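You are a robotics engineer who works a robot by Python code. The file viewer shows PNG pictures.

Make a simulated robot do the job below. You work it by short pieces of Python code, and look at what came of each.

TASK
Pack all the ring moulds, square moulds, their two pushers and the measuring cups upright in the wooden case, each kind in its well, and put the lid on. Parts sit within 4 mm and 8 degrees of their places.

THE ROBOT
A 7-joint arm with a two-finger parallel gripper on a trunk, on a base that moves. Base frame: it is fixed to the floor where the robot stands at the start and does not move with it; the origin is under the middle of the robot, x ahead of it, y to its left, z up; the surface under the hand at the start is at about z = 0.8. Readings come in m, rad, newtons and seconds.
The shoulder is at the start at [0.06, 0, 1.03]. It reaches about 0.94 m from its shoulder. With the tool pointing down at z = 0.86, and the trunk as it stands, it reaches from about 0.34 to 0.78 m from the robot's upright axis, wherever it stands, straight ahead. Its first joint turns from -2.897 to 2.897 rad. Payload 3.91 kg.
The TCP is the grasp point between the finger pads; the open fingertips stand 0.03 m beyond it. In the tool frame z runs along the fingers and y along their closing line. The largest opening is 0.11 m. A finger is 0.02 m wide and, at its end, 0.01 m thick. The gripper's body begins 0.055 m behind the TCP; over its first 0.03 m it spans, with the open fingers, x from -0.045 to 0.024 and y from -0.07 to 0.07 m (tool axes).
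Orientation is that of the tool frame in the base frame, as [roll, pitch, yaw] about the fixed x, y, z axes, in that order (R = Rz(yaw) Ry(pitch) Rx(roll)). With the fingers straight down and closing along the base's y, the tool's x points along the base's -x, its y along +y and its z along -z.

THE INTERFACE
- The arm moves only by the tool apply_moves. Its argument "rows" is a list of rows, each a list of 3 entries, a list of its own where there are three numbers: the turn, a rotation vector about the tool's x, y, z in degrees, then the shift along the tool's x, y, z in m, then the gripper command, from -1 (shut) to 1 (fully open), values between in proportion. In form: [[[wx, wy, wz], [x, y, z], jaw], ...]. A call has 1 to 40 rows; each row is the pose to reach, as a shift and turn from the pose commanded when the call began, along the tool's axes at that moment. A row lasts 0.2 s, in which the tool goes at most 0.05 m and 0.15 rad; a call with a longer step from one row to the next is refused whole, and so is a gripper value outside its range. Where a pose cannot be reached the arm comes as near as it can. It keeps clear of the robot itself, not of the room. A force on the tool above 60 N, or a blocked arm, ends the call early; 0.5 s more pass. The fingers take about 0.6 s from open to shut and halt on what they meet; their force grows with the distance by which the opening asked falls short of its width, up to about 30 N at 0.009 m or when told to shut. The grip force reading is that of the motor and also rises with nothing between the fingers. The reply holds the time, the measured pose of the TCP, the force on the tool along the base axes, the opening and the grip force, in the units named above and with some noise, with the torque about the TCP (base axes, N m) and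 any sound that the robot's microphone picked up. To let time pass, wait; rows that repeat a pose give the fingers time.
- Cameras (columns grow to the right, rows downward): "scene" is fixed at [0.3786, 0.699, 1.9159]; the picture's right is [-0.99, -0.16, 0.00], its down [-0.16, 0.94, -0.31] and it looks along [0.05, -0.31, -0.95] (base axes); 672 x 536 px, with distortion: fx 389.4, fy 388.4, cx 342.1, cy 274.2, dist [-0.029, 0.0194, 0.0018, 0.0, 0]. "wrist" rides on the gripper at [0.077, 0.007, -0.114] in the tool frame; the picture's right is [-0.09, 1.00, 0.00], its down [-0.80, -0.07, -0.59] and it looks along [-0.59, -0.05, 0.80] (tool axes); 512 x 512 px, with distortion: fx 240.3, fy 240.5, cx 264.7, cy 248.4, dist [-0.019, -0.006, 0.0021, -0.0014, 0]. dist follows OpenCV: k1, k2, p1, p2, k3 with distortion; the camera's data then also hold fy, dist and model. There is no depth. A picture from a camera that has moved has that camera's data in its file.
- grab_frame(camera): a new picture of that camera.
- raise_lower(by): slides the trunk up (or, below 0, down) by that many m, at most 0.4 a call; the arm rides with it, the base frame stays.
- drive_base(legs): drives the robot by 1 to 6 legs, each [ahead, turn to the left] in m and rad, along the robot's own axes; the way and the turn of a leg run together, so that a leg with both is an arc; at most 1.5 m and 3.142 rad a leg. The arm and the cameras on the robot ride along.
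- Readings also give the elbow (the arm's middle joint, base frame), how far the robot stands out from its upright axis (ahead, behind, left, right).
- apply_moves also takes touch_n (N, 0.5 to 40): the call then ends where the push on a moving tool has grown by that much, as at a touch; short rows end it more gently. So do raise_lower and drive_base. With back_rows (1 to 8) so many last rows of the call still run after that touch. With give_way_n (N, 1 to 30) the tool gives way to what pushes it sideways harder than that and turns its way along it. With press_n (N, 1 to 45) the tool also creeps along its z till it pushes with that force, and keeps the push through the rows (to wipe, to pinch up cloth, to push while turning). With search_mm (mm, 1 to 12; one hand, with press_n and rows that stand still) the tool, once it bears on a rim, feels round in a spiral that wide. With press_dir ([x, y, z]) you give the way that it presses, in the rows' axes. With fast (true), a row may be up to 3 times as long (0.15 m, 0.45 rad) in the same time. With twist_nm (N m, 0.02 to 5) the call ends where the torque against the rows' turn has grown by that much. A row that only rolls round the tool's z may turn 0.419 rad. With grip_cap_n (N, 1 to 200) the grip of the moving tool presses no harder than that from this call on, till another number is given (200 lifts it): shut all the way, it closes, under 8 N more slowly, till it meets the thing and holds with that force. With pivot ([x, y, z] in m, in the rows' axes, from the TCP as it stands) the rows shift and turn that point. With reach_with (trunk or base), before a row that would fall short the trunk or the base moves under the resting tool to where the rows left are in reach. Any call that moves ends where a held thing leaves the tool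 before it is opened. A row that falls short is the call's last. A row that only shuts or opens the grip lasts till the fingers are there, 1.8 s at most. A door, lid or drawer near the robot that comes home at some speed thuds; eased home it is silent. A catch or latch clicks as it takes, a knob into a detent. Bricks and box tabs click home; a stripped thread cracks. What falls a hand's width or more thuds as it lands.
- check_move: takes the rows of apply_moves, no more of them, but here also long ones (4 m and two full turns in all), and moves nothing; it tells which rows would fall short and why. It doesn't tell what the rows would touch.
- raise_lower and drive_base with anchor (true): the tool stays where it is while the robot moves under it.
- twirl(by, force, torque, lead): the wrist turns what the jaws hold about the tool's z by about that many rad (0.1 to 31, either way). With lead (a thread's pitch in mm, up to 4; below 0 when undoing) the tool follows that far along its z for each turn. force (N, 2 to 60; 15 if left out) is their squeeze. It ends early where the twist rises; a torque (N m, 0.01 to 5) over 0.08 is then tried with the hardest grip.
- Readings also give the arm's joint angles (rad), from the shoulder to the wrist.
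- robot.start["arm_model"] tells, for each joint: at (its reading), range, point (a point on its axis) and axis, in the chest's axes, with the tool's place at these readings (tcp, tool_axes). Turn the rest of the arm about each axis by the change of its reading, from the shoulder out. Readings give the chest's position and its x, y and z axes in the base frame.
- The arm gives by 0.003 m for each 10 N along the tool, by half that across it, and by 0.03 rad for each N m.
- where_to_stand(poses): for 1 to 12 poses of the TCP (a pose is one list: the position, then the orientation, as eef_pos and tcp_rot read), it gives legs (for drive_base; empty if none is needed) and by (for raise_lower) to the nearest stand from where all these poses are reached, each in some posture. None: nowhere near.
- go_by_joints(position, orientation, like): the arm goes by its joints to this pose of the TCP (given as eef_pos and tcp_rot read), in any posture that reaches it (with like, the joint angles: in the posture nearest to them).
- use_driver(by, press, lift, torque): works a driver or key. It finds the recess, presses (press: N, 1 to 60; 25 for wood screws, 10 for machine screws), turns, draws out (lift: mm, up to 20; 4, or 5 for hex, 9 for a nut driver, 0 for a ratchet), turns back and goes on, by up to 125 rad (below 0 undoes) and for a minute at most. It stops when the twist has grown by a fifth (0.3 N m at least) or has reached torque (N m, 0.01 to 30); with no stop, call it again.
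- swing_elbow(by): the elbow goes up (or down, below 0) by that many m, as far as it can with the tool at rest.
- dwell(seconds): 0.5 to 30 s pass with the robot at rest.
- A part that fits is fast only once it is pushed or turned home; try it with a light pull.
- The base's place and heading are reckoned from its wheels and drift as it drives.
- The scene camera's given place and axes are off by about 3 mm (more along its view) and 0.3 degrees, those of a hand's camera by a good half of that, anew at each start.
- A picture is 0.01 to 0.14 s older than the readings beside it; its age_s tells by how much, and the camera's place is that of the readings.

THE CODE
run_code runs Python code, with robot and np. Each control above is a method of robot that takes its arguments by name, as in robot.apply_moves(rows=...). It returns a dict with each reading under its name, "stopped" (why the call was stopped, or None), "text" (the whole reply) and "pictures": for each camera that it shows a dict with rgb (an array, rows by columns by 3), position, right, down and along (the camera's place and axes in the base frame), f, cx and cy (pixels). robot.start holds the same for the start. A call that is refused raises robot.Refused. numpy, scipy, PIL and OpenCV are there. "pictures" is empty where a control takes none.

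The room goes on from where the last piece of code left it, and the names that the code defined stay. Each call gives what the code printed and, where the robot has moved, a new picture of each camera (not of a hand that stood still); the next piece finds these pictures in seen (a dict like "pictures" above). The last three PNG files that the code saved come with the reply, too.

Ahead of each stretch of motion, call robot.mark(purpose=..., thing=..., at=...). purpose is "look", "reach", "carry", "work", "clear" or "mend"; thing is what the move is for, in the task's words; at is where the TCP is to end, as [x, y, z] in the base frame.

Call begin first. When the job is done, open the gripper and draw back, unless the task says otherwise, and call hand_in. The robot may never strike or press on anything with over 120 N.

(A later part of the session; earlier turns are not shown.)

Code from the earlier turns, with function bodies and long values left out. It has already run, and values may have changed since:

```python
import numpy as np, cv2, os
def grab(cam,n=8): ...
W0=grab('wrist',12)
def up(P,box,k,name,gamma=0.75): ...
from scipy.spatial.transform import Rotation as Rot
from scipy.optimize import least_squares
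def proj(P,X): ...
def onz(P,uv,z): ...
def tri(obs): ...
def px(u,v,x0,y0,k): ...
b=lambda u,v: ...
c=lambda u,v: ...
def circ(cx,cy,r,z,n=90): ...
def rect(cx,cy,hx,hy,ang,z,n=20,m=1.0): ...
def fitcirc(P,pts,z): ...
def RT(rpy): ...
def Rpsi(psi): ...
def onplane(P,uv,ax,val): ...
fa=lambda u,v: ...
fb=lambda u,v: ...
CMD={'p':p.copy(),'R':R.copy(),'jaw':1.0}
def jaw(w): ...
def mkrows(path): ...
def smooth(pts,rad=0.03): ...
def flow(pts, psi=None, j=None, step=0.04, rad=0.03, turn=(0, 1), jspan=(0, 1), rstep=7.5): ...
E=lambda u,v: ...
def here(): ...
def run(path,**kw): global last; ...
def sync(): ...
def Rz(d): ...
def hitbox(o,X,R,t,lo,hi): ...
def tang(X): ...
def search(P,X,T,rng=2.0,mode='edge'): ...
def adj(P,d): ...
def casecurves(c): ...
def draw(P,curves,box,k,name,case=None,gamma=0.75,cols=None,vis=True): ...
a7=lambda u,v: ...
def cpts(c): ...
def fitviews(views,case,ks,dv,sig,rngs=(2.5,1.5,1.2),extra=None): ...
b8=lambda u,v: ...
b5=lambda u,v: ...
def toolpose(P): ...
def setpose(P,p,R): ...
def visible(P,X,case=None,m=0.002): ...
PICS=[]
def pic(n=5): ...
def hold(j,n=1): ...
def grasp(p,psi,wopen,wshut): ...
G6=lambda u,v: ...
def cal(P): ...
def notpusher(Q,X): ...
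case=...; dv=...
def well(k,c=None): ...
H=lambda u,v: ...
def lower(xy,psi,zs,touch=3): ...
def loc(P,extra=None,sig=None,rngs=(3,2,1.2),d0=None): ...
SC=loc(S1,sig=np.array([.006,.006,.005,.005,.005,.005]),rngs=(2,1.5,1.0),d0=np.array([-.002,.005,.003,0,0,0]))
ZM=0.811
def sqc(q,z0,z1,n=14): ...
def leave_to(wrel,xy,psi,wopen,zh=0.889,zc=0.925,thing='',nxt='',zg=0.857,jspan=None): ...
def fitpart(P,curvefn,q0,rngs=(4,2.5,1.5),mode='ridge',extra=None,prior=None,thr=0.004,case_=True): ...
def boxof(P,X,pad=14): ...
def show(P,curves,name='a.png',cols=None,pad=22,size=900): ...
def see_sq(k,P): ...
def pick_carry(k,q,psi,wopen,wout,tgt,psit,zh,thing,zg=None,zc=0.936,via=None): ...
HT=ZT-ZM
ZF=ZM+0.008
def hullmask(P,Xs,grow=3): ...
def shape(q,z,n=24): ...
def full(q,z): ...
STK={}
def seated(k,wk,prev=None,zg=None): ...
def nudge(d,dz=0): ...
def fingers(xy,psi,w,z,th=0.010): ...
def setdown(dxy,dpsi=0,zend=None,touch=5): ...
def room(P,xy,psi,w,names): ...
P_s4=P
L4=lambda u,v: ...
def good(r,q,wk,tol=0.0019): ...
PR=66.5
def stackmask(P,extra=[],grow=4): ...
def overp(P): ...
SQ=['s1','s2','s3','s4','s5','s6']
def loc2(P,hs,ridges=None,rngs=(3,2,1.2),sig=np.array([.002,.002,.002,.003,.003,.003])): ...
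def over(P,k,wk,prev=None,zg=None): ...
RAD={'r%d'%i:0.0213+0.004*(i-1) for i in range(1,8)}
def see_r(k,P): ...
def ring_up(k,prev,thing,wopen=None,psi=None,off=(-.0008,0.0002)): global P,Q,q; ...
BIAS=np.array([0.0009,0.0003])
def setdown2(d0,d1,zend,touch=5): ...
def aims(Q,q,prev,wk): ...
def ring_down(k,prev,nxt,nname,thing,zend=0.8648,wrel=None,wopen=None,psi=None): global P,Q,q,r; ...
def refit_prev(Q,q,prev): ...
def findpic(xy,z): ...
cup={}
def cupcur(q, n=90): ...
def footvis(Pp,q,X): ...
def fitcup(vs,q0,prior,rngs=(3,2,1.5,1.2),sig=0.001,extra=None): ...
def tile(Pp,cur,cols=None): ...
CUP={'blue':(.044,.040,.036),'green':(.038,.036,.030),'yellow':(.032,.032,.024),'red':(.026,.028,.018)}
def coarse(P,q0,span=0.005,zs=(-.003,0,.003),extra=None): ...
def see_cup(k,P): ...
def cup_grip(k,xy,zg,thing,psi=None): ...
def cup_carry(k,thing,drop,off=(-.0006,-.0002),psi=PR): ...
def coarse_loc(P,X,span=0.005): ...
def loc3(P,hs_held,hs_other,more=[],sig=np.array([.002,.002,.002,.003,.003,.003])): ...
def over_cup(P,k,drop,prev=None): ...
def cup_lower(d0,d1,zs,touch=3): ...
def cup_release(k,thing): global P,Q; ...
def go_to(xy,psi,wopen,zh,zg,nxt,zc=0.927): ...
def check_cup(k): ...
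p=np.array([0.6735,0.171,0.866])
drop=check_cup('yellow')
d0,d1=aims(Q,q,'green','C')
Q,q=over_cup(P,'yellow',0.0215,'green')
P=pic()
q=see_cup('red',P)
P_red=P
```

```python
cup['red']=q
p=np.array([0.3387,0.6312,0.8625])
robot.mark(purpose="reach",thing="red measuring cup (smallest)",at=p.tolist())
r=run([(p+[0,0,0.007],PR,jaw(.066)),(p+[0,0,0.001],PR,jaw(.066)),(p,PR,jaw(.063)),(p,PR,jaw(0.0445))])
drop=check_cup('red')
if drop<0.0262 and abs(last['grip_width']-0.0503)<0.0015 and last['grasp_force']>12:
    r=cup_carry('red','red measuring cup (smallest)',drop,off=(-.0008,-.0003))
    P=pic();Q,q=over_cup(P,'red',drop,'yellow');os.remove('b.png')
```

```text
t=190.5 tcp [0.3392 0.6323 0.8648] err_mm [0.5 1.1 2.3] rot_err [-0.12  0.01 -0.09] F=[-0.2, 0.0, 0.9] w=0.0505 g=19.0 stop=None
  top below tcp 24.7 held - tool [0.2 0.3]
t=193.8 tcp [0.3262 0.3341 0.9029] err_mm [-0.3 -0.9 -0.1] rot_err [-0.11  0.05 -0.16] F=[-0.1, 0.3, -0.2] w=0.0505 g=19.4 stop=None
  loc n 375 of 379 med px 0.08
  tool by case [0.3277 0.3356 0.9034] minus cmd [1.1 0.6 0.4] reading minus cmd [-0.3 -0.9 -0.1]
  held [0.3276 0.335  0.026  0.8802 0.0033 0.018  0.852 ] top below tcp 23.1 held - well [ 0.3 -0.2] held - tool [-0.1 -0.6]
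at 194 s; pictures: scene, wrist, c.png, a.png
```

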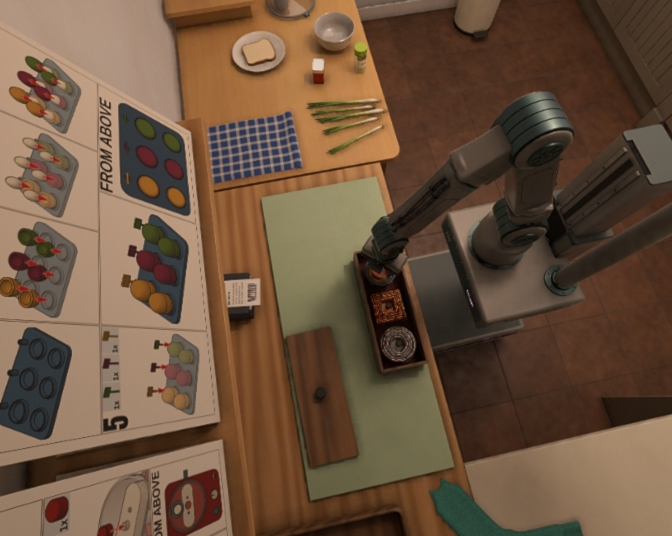

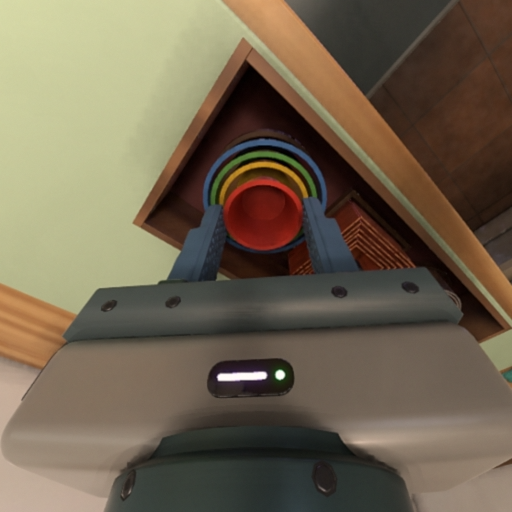

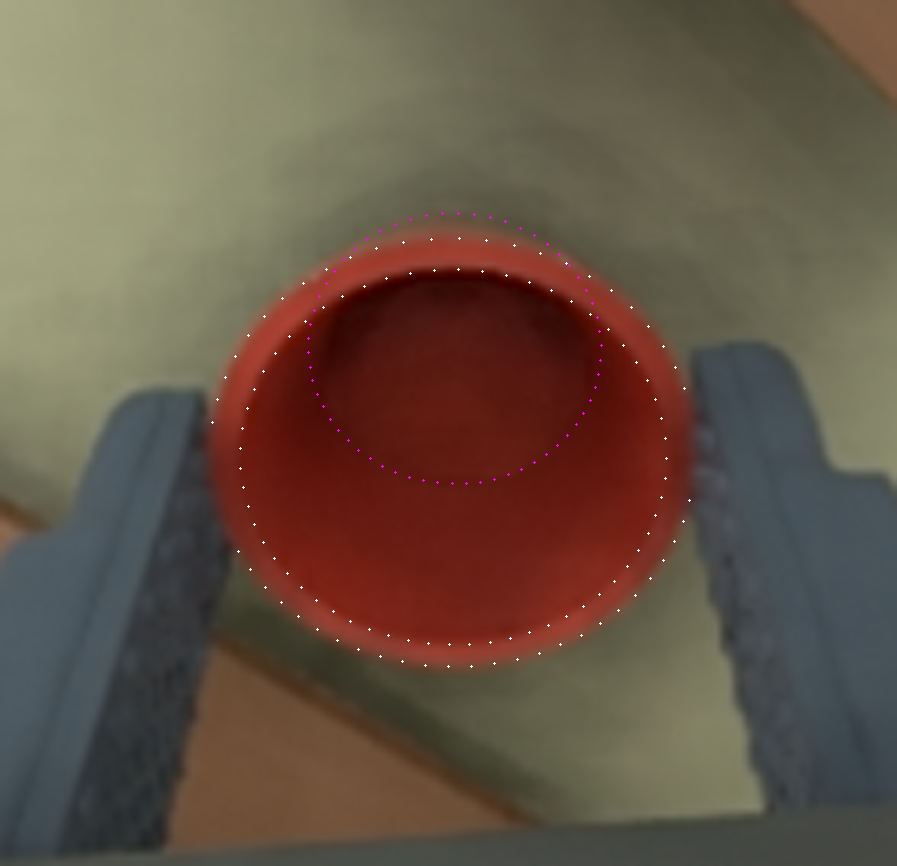

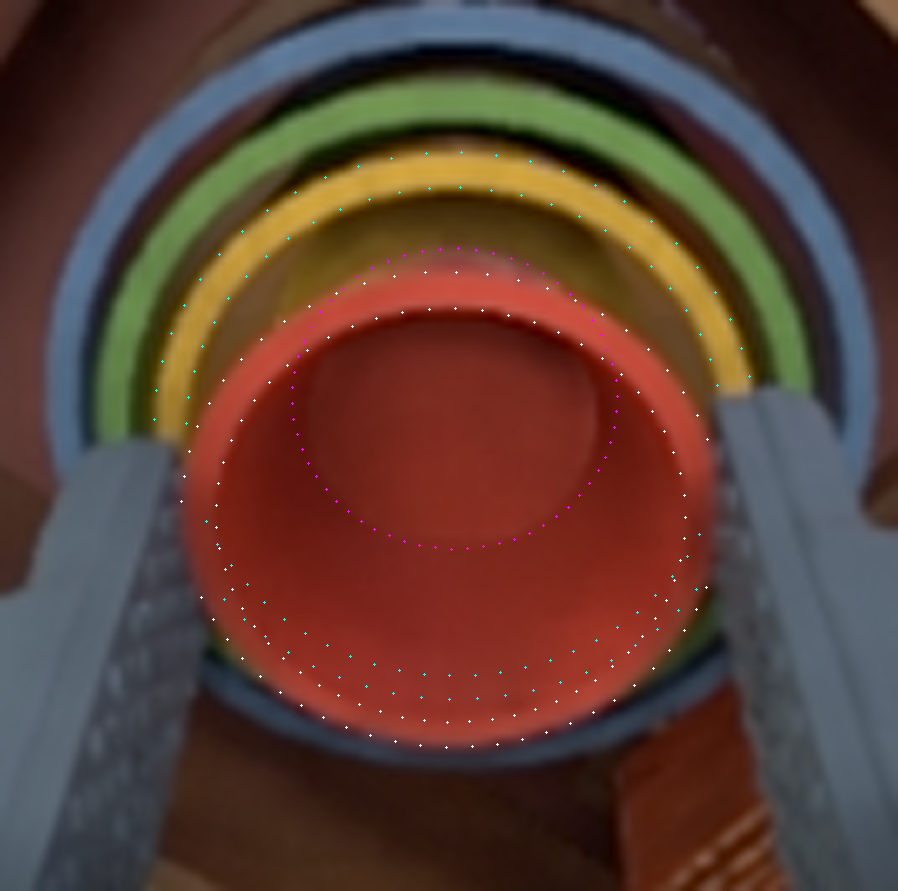

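```python
d=np.array([0.0001,0.0005])
r=cup_lower(d,d,[0.8985,0.8942,0.8918,0.8905,0.8897])
P=pic(4);Q,q=over_cup(P,'red',0.0232,'yellow');os.remove('b.png');os.remove('a.png')
if np.linalg.norm(q[:2]-well('C'))<0.002 and toolpose(Q)[0][2]<0.8925: cup_release('red','red measuring cup (smallest)')
```

```text
t=195.4 tcp [0.3273 0.336  0.8902] err_mm [0.6 0.6 0.5] rot_err [-0.13  0.04 -0.2 ] F=[0.6, -0.3, 1.5] w=0.0505 g=18.6 stop=stopped in row 5: the force on the tool changed by as much as was asked; the commanded pose now lies on the row's line, as far along as the tool got
   ["stopped in row 5: the force on the tool changed by as much as was asked; the commanded pose now lies on the row's line, as far along as the tool got"]
  loc n 401 of 403 med px 0.16
  tool by case [0.3279 0.3366 0.8904] minus cmd [1.2 1.1 0.2] reading minus cmd [0.6 0.6 0. ]
  held [0.3275 0.3356 0.0258 0.8678 0.0033 0.0181 0.8402] top below tcp 22.6 held - well [0.2 0.4] held - tool [-0.3 -0.9]
t=196.0 tcp [0.3273 0.336  0.8902] err_mm [ 0.7  0.6 -0. ] rot_err [-0.12  0.05 -0.2 ] F=[0.0, -0.4, 0.9] w=0.0596 g=0.1 stop=None
   ['mean force: [-0.28, 0.13, 0.43]']
  loc n 306 of 306 med px 0.08
  blue off mm [-0.4  0.3] top 0.8609
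  green off mm [0.5 0.9] top 0.8607
  yellow off mm [0.7 1.2] top 0.8611
  red off mm [0.5 0.8] top 0.861
at 196 s; pictures: scene, wrist, a.png
```

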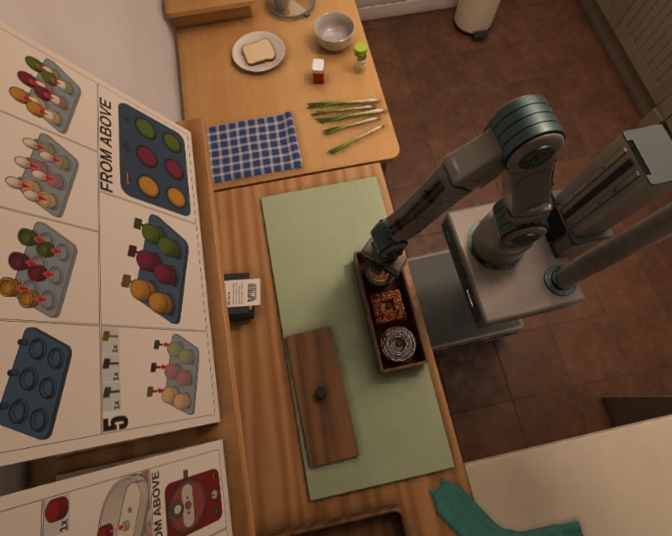

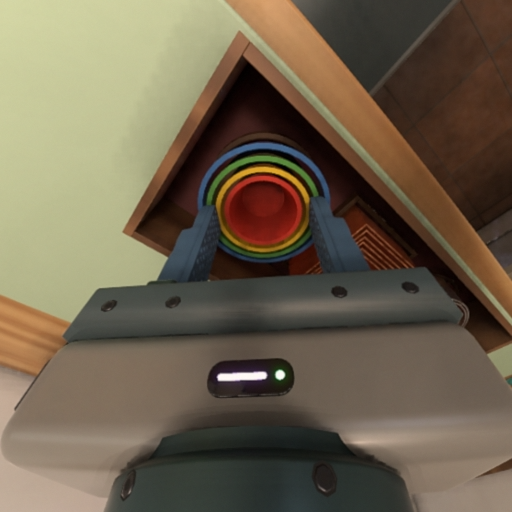

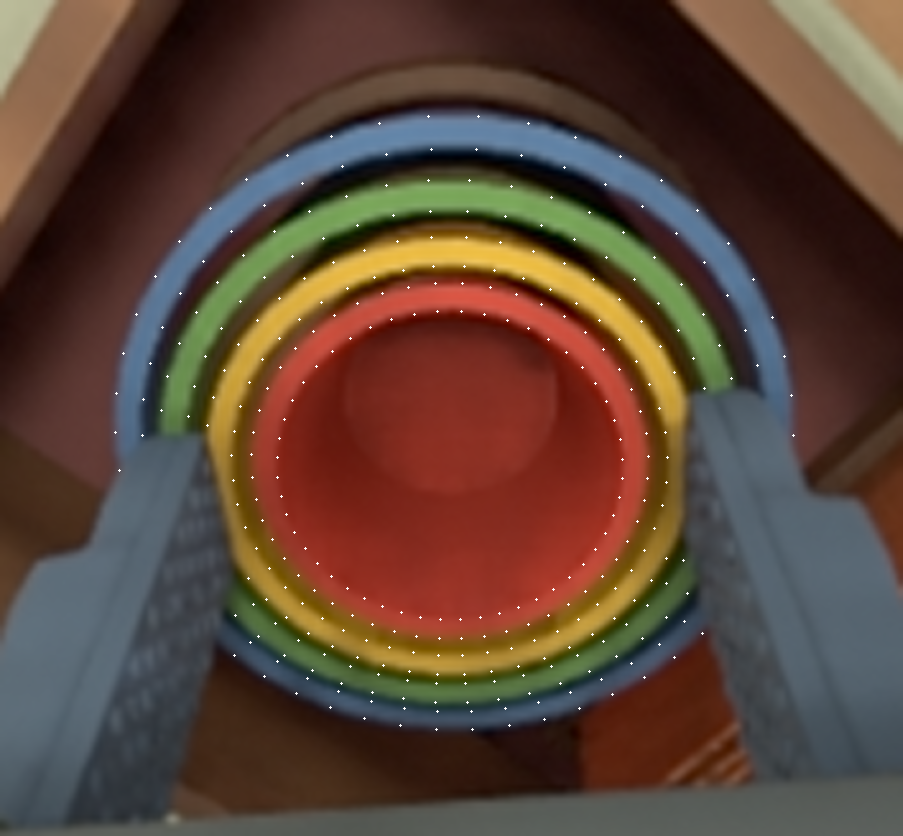

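```python
CMD['p'][2]=0.8899
print(onz(SC,b(319,511),0.842),onz(SC,[b(78,120),b(385,48),b(587,940),b(252,1028)],0.822))
robot.mark(purpose="reach",thing="lid",at=[0.434,0.694,0.856])
p=CMD['p']
r=run(flow([[p[0],p[1],0.935],[0.338,0.455,0.955]],psi=35,j=jaw(0.052),turn=(.2,1),jspan=(.2,1),rad=.03))
P=pic(8);P_all=P
SF=grab('scene',6)
Q=loc3(P,[circ(.3,.43,.005,.86,10)],[np.r_[full(STK['r7'],ZF),full(STK['r7'],ZF+HT)],np.r_[circ(*STK['blue'][:2],.044,ZF+.04,40),circ(*STK['blue'][:2],.036,ZF,40)]],more=cupcur(STK['blue'],70)[:2]+cupcur(STK['red'],50)[:2])
print(toolpose(Q)[0]-CMD['p'])
cur=[]
for i,k in enumerate(SQ):
    z=fitpart(Q,lambda z:[rect(z[0],z[1],.0194+.004*i,.0194+.004*i,z[2],ZF+HT,24,.88)],STK[k][[0,1,3]],rngs=(2,1.5),prior=[.002,.002,1]);print(k,((z[:2]-well('S'))*1000).round(1),round(z[2]-case['ang'],1));cur.append(rect(z[0],z[1],.0194+.004*i,.0194+.004*i,z[2],ZF+HT,8))
for k in RAD:
    z=fitpart(Q,lambda z:[circ(z[0],z[1],RAD[k]+.0001,ZF+HT,96)],STK[k][:2],rngs=(2,1.5),prior=[.002,.002]);print(k,((z[:2]-well('R'))*1000).round(1));cur.append(circ(*z,RAD[k],ZF+HT,40))
cur+=[circ(*well(w),.009,ZF+.038,24) for w in 'SR']
draw(Q,cur,(0,0,512,280),2.9,'a.png',case)
```

```text
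[[0.4349 0.6942 0.842 ]] [[0.5592 0.5621 0.822 ]
 [0.4428 0.5129 0.822 ]
 [0.3109 0.8273 0.822 ]
 [0.4271 0.8771 0.822 ]]
t=197.6 tcp [0.3402 0.4552 0.9563] err_mm [2.2 0.2 1.3] rot_err [-0.06 -0.12  0.07] F=[0.0, -0.1, 0.1] w=0.0528 g=0.1 stop=None
  loc n 775 of 781 med px 0.08
[0.0013 0.0002 0.0016]
  fit [ 0.29    0.4313 21.3505] n 96 of 96 med px 0.11
s1 [ 0.7 -0.7] -0.1
  fit [ 0.29    0.4321 21.6258] n 96 of 96 med px 0.11
s2 [0.7 0.1] 0.2
  fit [ 0.29    0.4318 21.4325] n 96 of 96 med px 0.10
s3 [ 0.8 -0.2] -0.0
  fit [ 0.2899  0.4328 21.4806] n 96 of 96 med px 0.12
s4 [0.7 0.8] 0.0
  fit [ 0.2893  0.4329 21.6848] n 96 of 96 med px 0.12
s5 [-0.   0.9] 0.2
  fit [ 0.2902  0.4331 21.665 ] n 96 of 96 med px 0.11
s6 [0.9 1.1] 0.2
  fit [0.2495 0.5335] n 96 of 96 med px 0.12
r1 [-0.   0.3]
  fit [0.2507 0.5328] n 96 of 96 med px 0.12
r2 [ 1.2 -0.5]
  fit [0.2495 0.5324] n 96 of 96 med px 0.13
r3 [ 0.1 -0.9]
  fit [0.249  0.5323] n 96 of 96 med px 0.12
r4 [-0.5 -1. ]
  fit [0.2498 0.5333] n 96 of 96 med px 0.01
r5 [ 0.4 -0. ]
  fit [0.2484 0.5333] n 96 of 96 med px 0.13
r6 [-1.1  0. ]
  fit [0.2498 0.5331] n 96 of 96 med px 0.14
r7 [ 0.3 -0.2]
at 198 s; pictures: scene, wrist, a.png
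```

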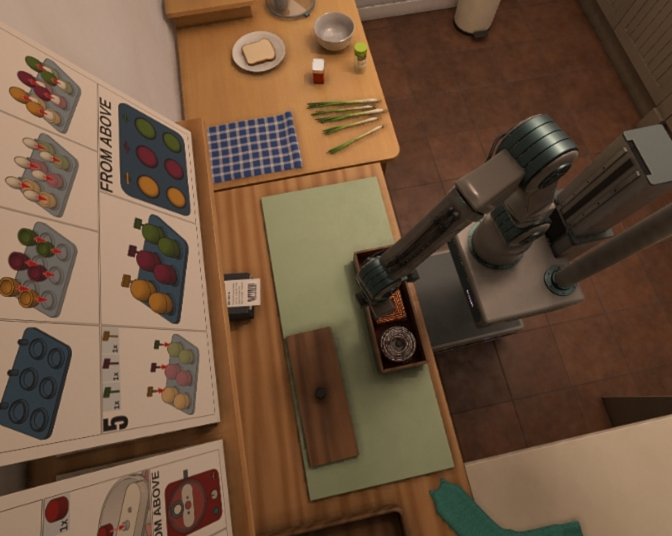

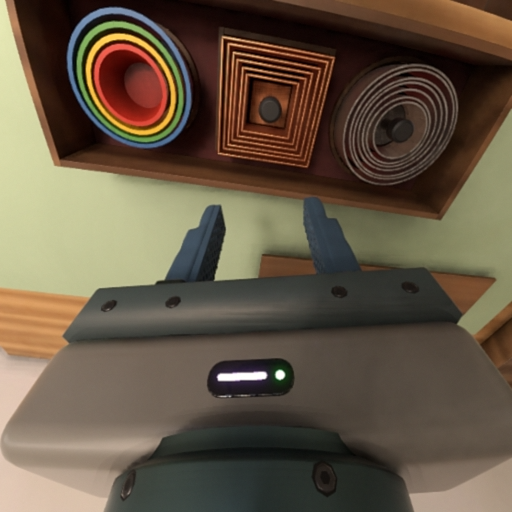

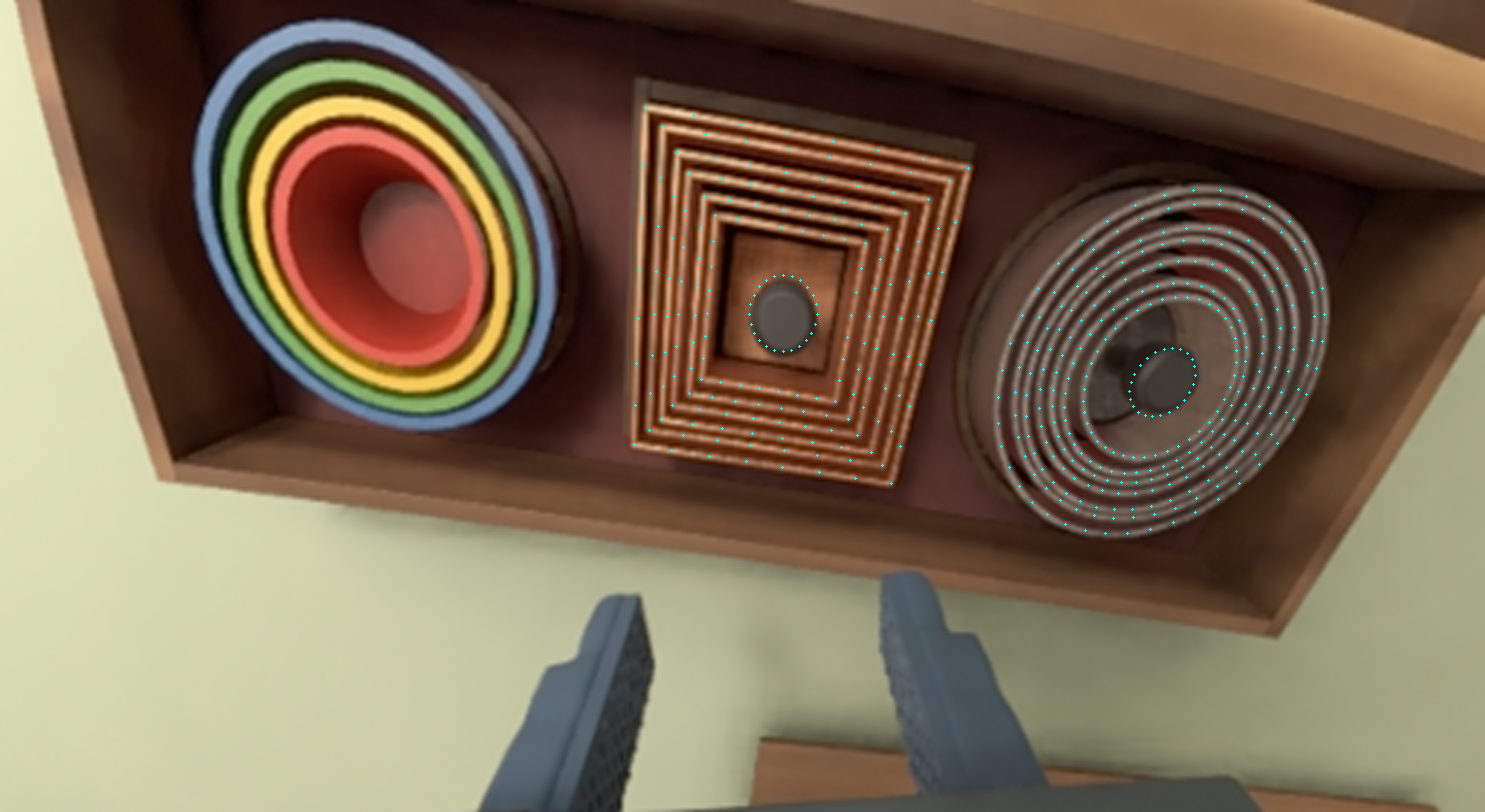

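```python
r=run(flow([[0.434,0.693,0.925],[0.434,0.693,0.887]],psi=22.7,j=jaw(0.05),rad=.025))
P=pic(6);P_lid=P;up(P,(0,60,512,300),2.9,'a.png');up(P,(200,150,330,260),7,'b.png')
```

```text
t=199.9 tcp [0.4349 0.693  0.8868] err_mm [ 0.9  0.  -0.2] rot_err [ 0.15 -0.05  0.02] F=[-0.5, 0.7, -0.9] w=0.0506 g=0.0 stop=None
at 200 s; pictures: scene, wrist, a.png, b.png
```

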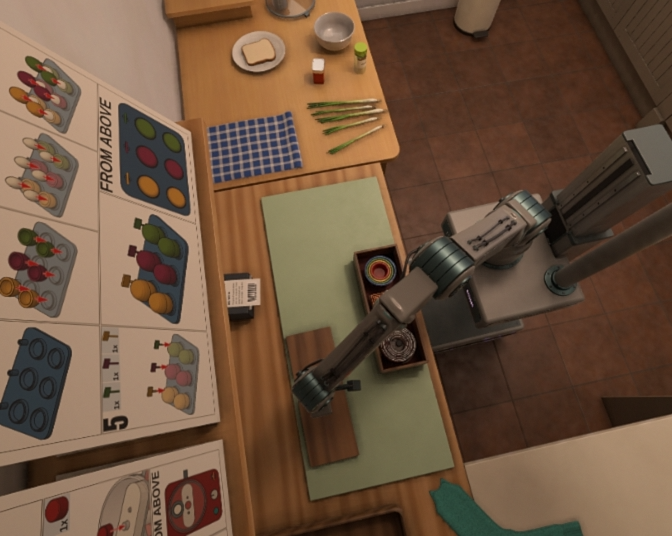

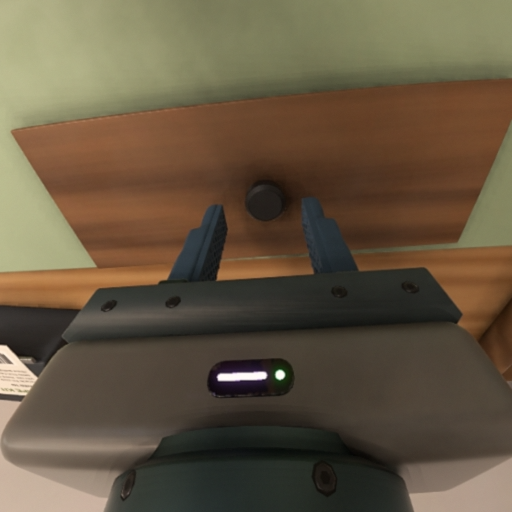

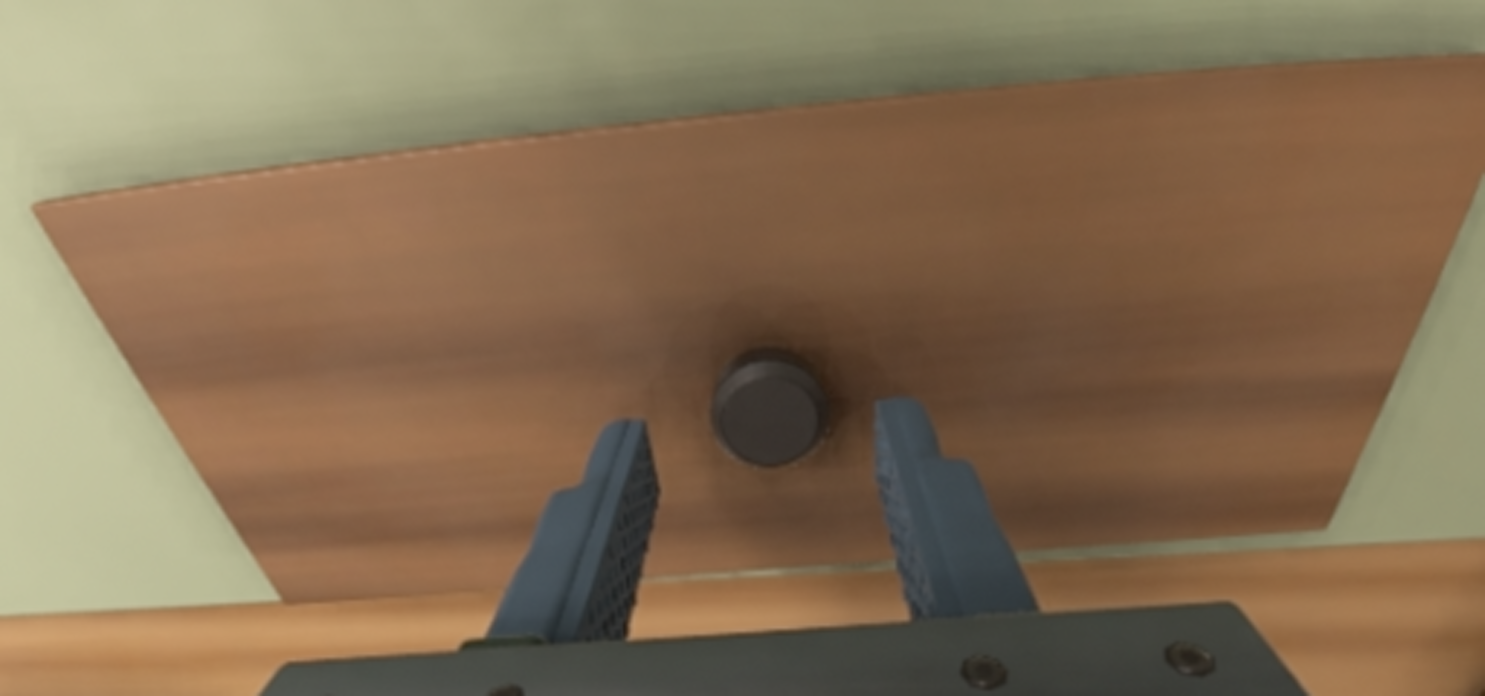

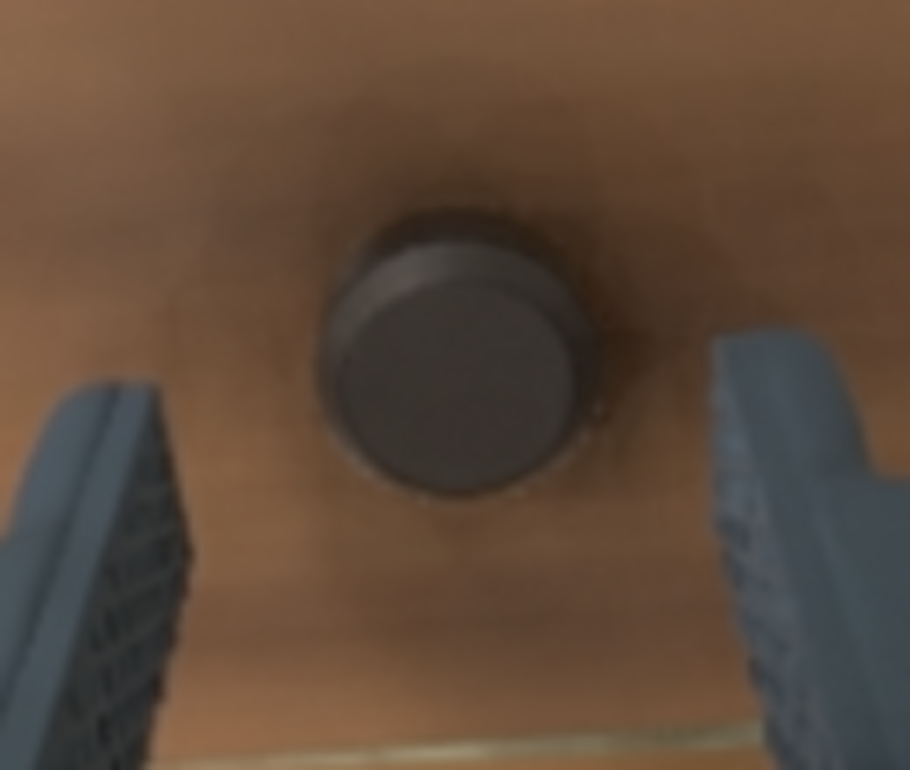

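```python
A29=lambda u,v:px(u,v,0,60,2.9)
for z in(0.820,0.822,0.824,0.826):
    X=onz(P,[A29(32,208),A29(283,603),A29(1327,527)],z)[:,:2];print(z,np.linalg.norm(X[1]-X[0]),np.linalg.norm(X[2]-X[1]),(X[0]+X[2])/2)
def fitlid(vs,q0,prior,rngs=(4,2.5,1.5,1.2),sig=0.001):
    q=np.array(q0,float);dd=np.zeros((len(vs),3));cv=lambda q:rect(q[0],q[1],q[2],q[3],q[4],q[5],60,.97)
    for rng in rngs:
        X=cv(q);T=tang(X);ob=[]
        for Pp,d in zip(vs,dd):
            Pp2=adj(Pp,np.r_[d,0,0,0]);v=visible(Pp2,X,None,.002);uv,n,st=search(Pp2,X,T,rng);v&=st>0.012;ob.append((v,uv[v],n[v]))
        def f(z):
            X=cv(z[:6]);res=[(z[:6]-q0)/np.array(prior)]
            for i,(Pp,(v,uv,n)) in enumerate(zip(vs,ob)):
                d=z[6+3*i:][:3];e=((proj(adj(Pp,np.r_[d,0,0,0]),X[v])-uv)*n).sum(1)/(.3*rng);res+=[0.7*np.sign(e)*np.sqrt(np.log1p(e*e)),d/sig]
            return np.concatenate(res)
        z=least_squares(f,np.r_[q,dd.ravel()],x_scale=1e-3,max_nfev=40).x;q=z[:6];dd=z[6:].reshape(-1,3)
    return q,dd
lid,dd=fitlid([P,P_red,P_s4,findpic([.551,.408],.889),findpic([.557,.4976],.889)],np.array([.434,.693,.0638,.1715,22.7,.823]),[.005,.005,.002,.003,3,.004]);print(lid,dd*1000)
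lid1,_=fitlid([P],lid,[.005,.005,.0001,.0001,3,.004],sig=1e-5);print(lid1)
B7=lambda u,v:px(u,v,200,150,7)
for z in(.838,.841,.844,.847):print(z,fitcirc(P,[B7(340,385),B7(455,280),B7(575,380),B7(456,488)],z),fitcirc(P,[B7(322,370),B7(455,243),B7(597,365)],z-.003))
print(tri([(P,B7(457,384)),(SC,b(319,511)),(adj(cal(W0),dv[0]),c(1104,648))]))
draw(P,[rect(*lid1[:5],lid1[5],50)],(0,60,512,300),2.9,'a.png')
```

```text
0.82 0.12771526614715176 0.3486370701845068 [0.434  0.6942]
0.822 0.12630170481735487 0.3447783311675227 [0.4332 0.6939]
0.824 0.12488814348755793 0.3409195921505387 [0.4323 0.6937]
0.826 0.12347458215776104 0.3370608531335546 [0.4315 0.6934]
[ 0.4335  0.6939  0.0641  0.1726 22.8949  0.8223] [[ 0.6872 -0.0785  0.2457]
 [ 0.7194  0.9817  0.4007]
 [-0.6032 -0.0736 -0.211 ]
 [-0.5212 -0.187   0.2221]
 [-0.2618 -0.6768 -0.6119]]
[ 0.4333  0.6941  0.064   0.1726 23.1219  0.822 ]
0.838 [0.4364 0.6952 0.0123] [0.4362 0.6954 0.0148]
0.841 [0.435  0.6947 0.0121] [0.4348 0.6949 0.0145]
0.844 [0.4335 0.6943 0.0119] [0.4335 0.6945 0.0143]
0.847 [0.4321 0.6938 0.0116] [0.4321 0.694  0.014 ]
(array([0.4347, 0.6945, 0.8409]), [0.0001, 0.0004, 0.0003])
at 200 s; pictures: a.png
```

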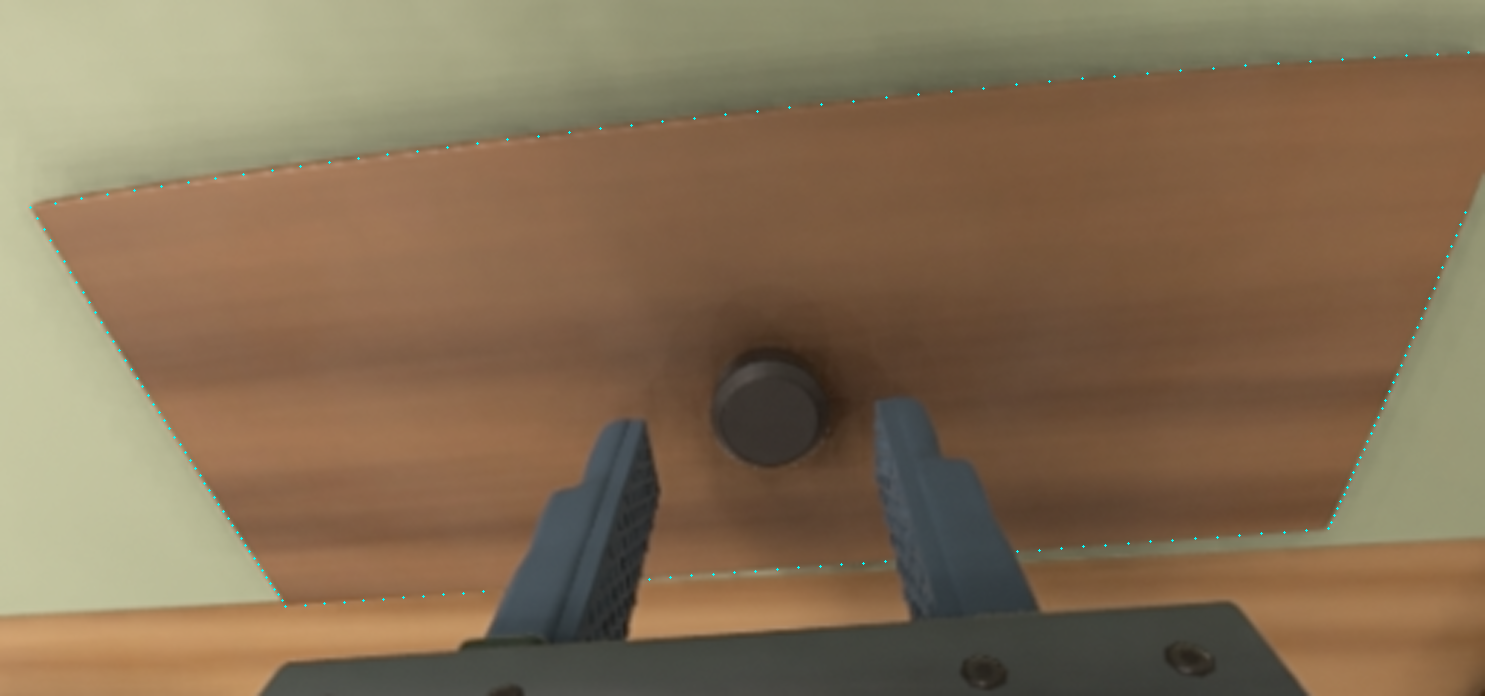

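```python
p=np.array([0.4337,0.6941,0.8565]);PL=23.1
robot.mark(purpose="reach",thing="lid",at=p.tolist())
r=run([(p+[0,0,0.014],PL,jaw(.046)),(p+[0,0,0.003],PL,jaw(.044)),(p,PL,jaw(.040)),(p,PL,jaw(0.017))])
P=pic(4);lg,_=fitlid([P],lid1,[.005,.005,.0001,.0001,3,.004],sig=1e-5);print(lg,'lid top below tcp',CMD['p'][2]-lg[5])
if abs(r['grip_width']-0.027)<0.004 and r['grasp_force']>20 and abs(r['ft_force'][2])<8:
    tgt=np.array([case['x'],case['y']])-BIAS
    robot.mark(purpose="carry",thing="lid",at=[float(tgt[0]),float(tgt[1]),0.915])
    path=flow([[p[0],p[1],0.940],[*tgt,0.940],[*tgt,0.926]],psi=21.6,rad=0.025,step=0.03,turn=(.15,.85))
    r=run([(p+[0,0,0.005],PL,CMD['jaw'])]+path)
    P=pic(8);up(P,(0,0,512,300),2.9,'a.png');print(r['wrist_torque'])
```

```text
t=201.2 tcp [0.4347 0.694  0.857 ] err_mm [ 1.  -0.1  0.5] rot_err [ 0.17 -0.08 -0.22] F=[-0.1, -0.2, -0.5] w=0.0292 g=30.4 stop=None
[ 0.4336  0.6937  0.064   0.1726 23.0298  0.8214] lid top below tcp 0.035121583838936044
t=204.7 tcp [0.2872 0.4326 0.9259] err_mm [-0.3 -1.1 -0.1] rot_err [-0.02  0.09 -0.01] F=[-0.2, 0.6, -2.1] w=0.0292 g=29.7 stop=None
[0.01, 0.01, 0.02]
at 205 s; pictures: scene, wrist, a.png
```

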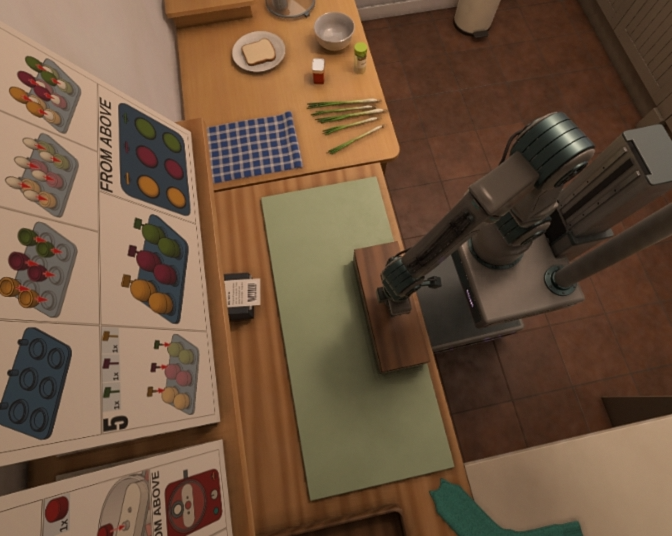

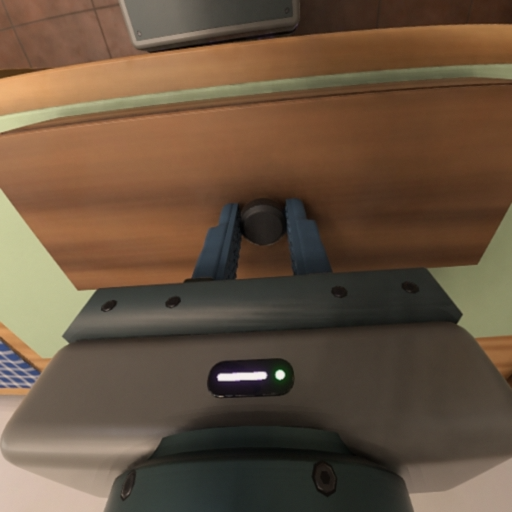

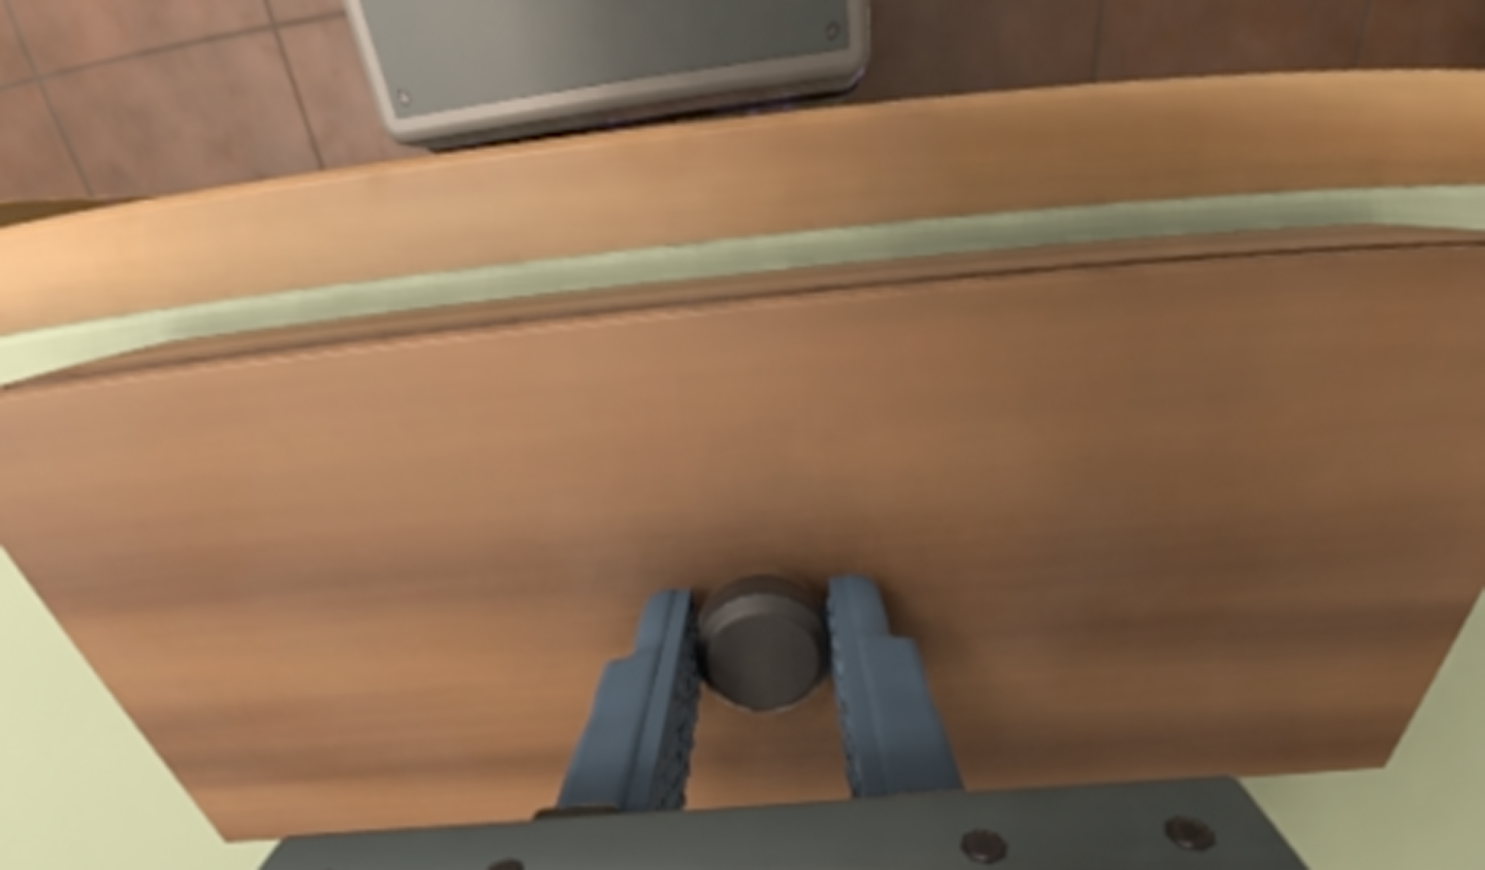

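```python
def lid_wrist(P,q0):
    # free tilt too
    def cv(q):
        X=rect(0,0,.064,.1726,0,0,60,.97);return X@Rot.from_rotvec([q[4],q[5],0]).as_matrix().T@Rz(q[3]).T+q[:3]
    q=np.array(q0,float)
    for rng in(3,2,1.3):
        X=cv(q);v=visible(P,X,None,.002);uv,n,st=search(P,X,tang(X),rng);v&=st>0.012
        def f(z):
            e=((proj(P,cv(z)[v])-uv[v])*n[v]).sum(1)/(.3*rng);return np.r_[0.7*np.sign(e)*np.sqrt(np.log1p(e*e)),(z-q0)/[.004,.004,.002,2,.02,.02]]
        q=least_squares(f,q,x_scale=1e-3).x
    return q,cv(q)
t=CMD['p'];ql,Xl=lid_wrist(P,np.array([t[0],t[1],t[2]-.035,21.6,0,0]));print('lid by cmd pose',ql,'minus tool',((ql[:3]-t)*1000).round(1))
print('same at pick',lid_wrist(PICS[-2],np.r_[lg[:2],lg[5],lg[4],0,0])[0])
# case's near face against the mat
cc=case;Rc=Rz(cc['ang']);oc=np.array([cc['x'],cc['y'],0])
def seg(a_,b_,n=40): return oc+np.linspace(a_,b_,n)@Rc.T
def nearface(): return [seg([-cc['hx'],-cc['hy']+.005,ZM],[-cc['hx'],cc['hy']-.005,ZM],60)]+[seg([-cc['hx'],s*cc['hy'],ZM+.004],[-cc['hx'],s*cc['hy'],ZM+.04],15) for s in(1,-1)]
draw(P,nearface()+[Xl],(0,60,512,150),3,'a.png',vis=False,cols=[(255,0,255)]*3+[(0,255,255)])
SL=grab('scene',8);SLc=dict(SC);SLc['rgb']=SL['rgb']
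def lid_scene(S,z,armbox):
    q=np.array([cc['x'],cc['y'],cc['ang']])
    for rng in(1.5,1.2,1.0):
        X=rect(q[0],q[1],.064,.1726,q[2],z,50,.95);u=proj(S,X);v=~armbox(u);uv,n,st=search(S,X,tang(X),rng);v&=st>0.012
        def f(z_):
            e=((proj(S,rect(z_[0],z_[1],.064,.1726,z_[2],z,50,.95)[v])-uv[v])*n[v]).sum(1)/.3;return np.sign(e)*np.sqrt(np.log1p(e*e))
        q=least_squares(f,q,x_scale=[1e-3,1e-3,1]).x
    print('scene: lid - case',((q[:2]-[cc['x'],cc['y']])*1000).round(1),'deg %.2f'%(q[2]-cc['ang']),int(v.sum()))
    draw(S,[rect(q[0],q[1],.064,.1726,q[2],z,30,.95)],(340,230,445,385),7,'b.png');return q
qs=lid_scene(SLc,0.891,lambda u:(u[:,0]>385)&(u[:,1]<320))
```

```text
lid by cmd pose [ 0.2873  0.4337  0.8909 21.6092 -0.0017  0.0047] minus tool [ -0.3  -0.1 -35.1]
same at pick [ 0.4335  0.6938  0.8215 23.0286  0.      0.0053]
scene: lid - case [-0.8 -0.8] deg -0.13 151
at 205 s; pictures: a.png, b.png
```

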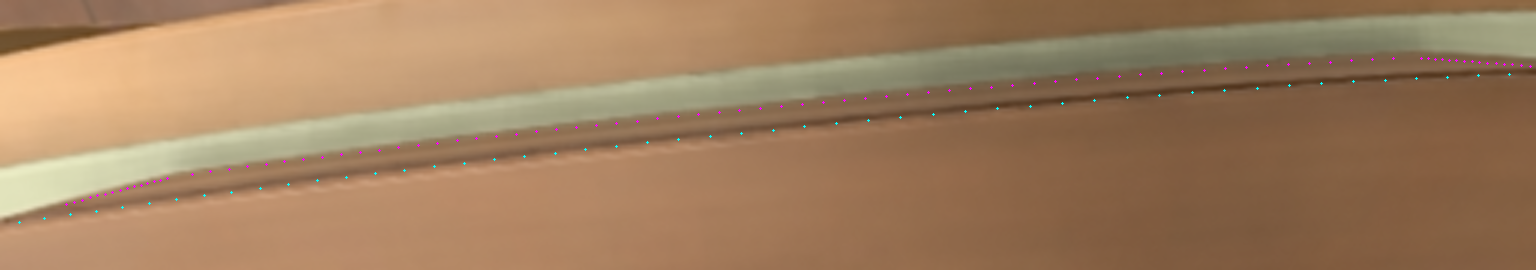

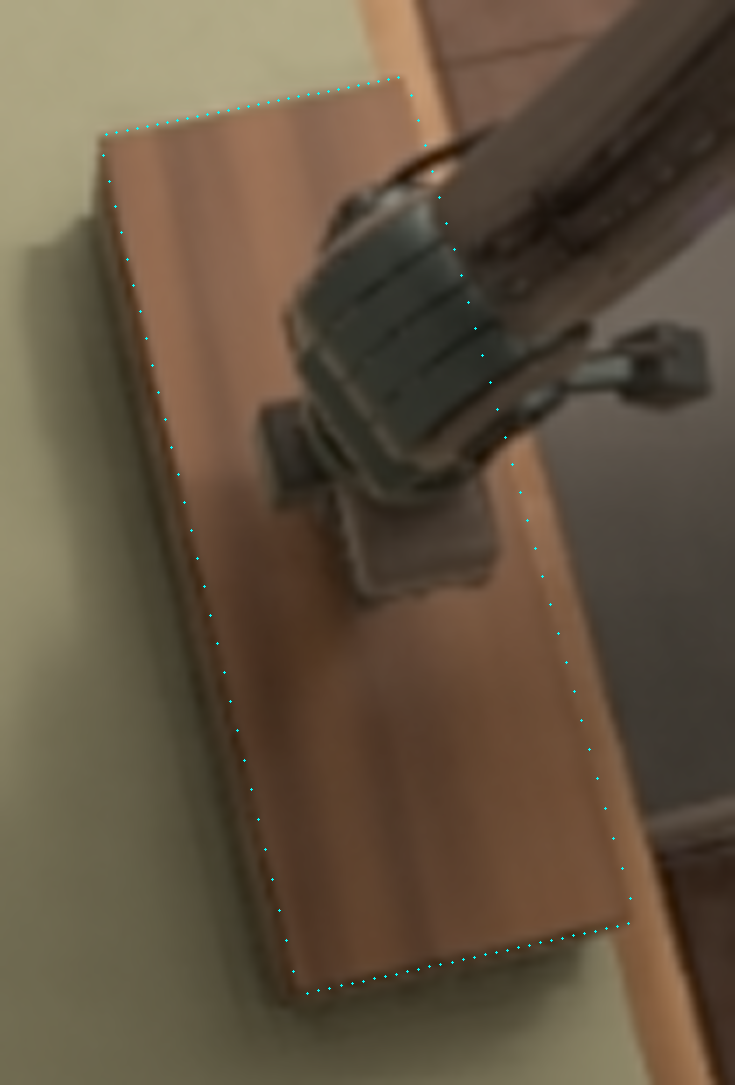

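```python
xy=CMD['p'][:2]+[0.0005,0.0004]
r=lower(xy,21.6,list(np.arange(0.924,0.9095,-0.0018)),touch=5)
if r['stopped']: CMD['p'][:2]=xy
print(r['eef_pos'],r['wrist_torque'])
P=pic(6);up(P,(0,60,512,150),3,'a.png')
```

```text
t=207.0 tcp [0.2892 0.4335 0.9146] err_mm [ 1.1 -0.6  5. ] rot_err [ 0.02  0.13 -0.16] F=[-0.1, -0.8, -1.9] w=0.0292 g=30.4 stop=stopped in row 9: the force on the tool changed by as much as was asked; the commanded pose now lies on the row's line, as far along as the tool got
   ["stopped in row 9: the force on the tool changed by as much as was asked; the commanded pose now lies on the row's line, as far along as the tool got"]
[0.2897, 0.435, 0.9129] [0.2, 0.03, 0.05]
at 207 s; pictures: scene, wrist, a.png
```

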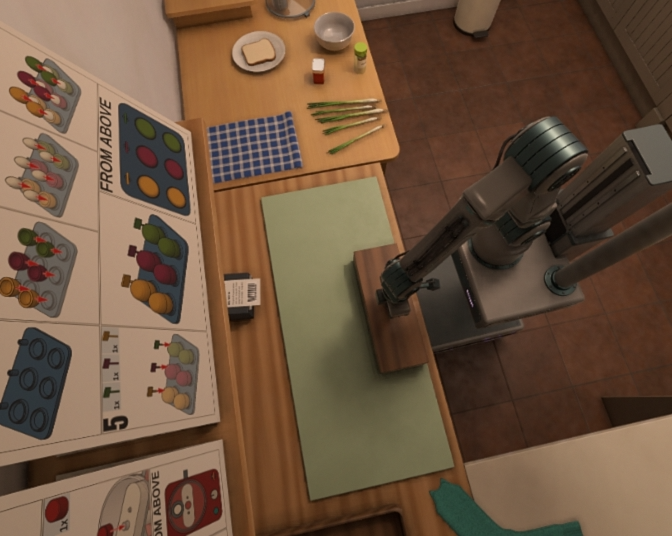

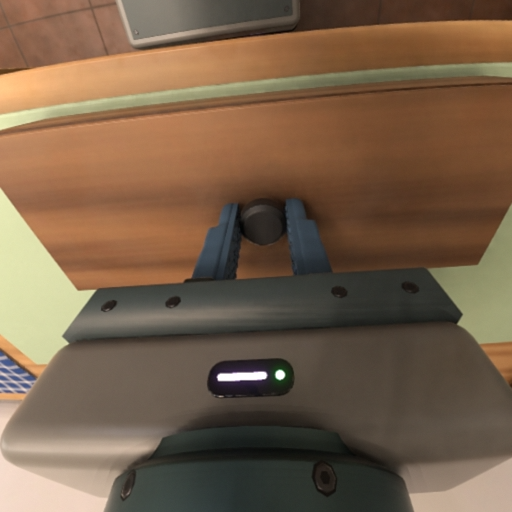

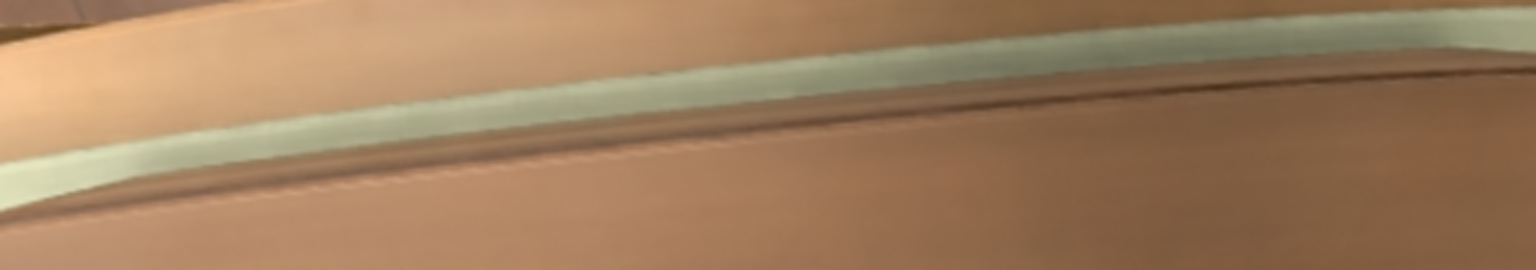

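```python
CMD['p'][2]=0.914
robot.mark(purpose="work",thing="lid",at=[float(xy[0]),float(xy[1]),0.913])
r=robot.apply_moves(rows=[[[0,0,0],[0,0,0],CMD['jaw']]]*5,press_n=10);last=r;print(r['text']);print(here())
```

```text
clock: 208.2
eef_pos: [0.2896, 0.435, 0.9128]
tcp_rot: [3.141, 0.002, -2.767]
ft_force: [-1.1, -1.4, 5.3]
mean force: [-0.55, -1.12, 6.87]
wrist_torque: [0.02, 0.05, 0.01]
grip_width: 0.0292
grasp_force: 30.4
joint angles: [-0.236, 0.278, 0.072, 2.264, -0.035, 0.6, 0.356]
elbow: [0.1152, 0.2831, 1.3846]
joints allow a turn about the tool's z of: [3.84, -4.363]
trunk travel left (down, up): [-0.475, 0.135]
robot x, y, heading: [-0.0478, 0.1736, 0.401]
stands out: [0.469, 0.254, 0.28, 0.258]
chest position: [-0.0499, 0.174, 1.0285]
chest axes: [[0.9222, 0.3868, 0.0003], [-0.3868, 0.9222, 0.0], [-0.0003, -0.0001, 1.0]]
(array([0.2893, 0.4335, 0.9145]), array([[-0.9308, -0.3654, -0.001 ],
       [-0.3654,  0.9308,  0.0008],
       [ 0.0006,  0.0011, -1.    ]]))
at 208 s; pictures: scene, wrist
```

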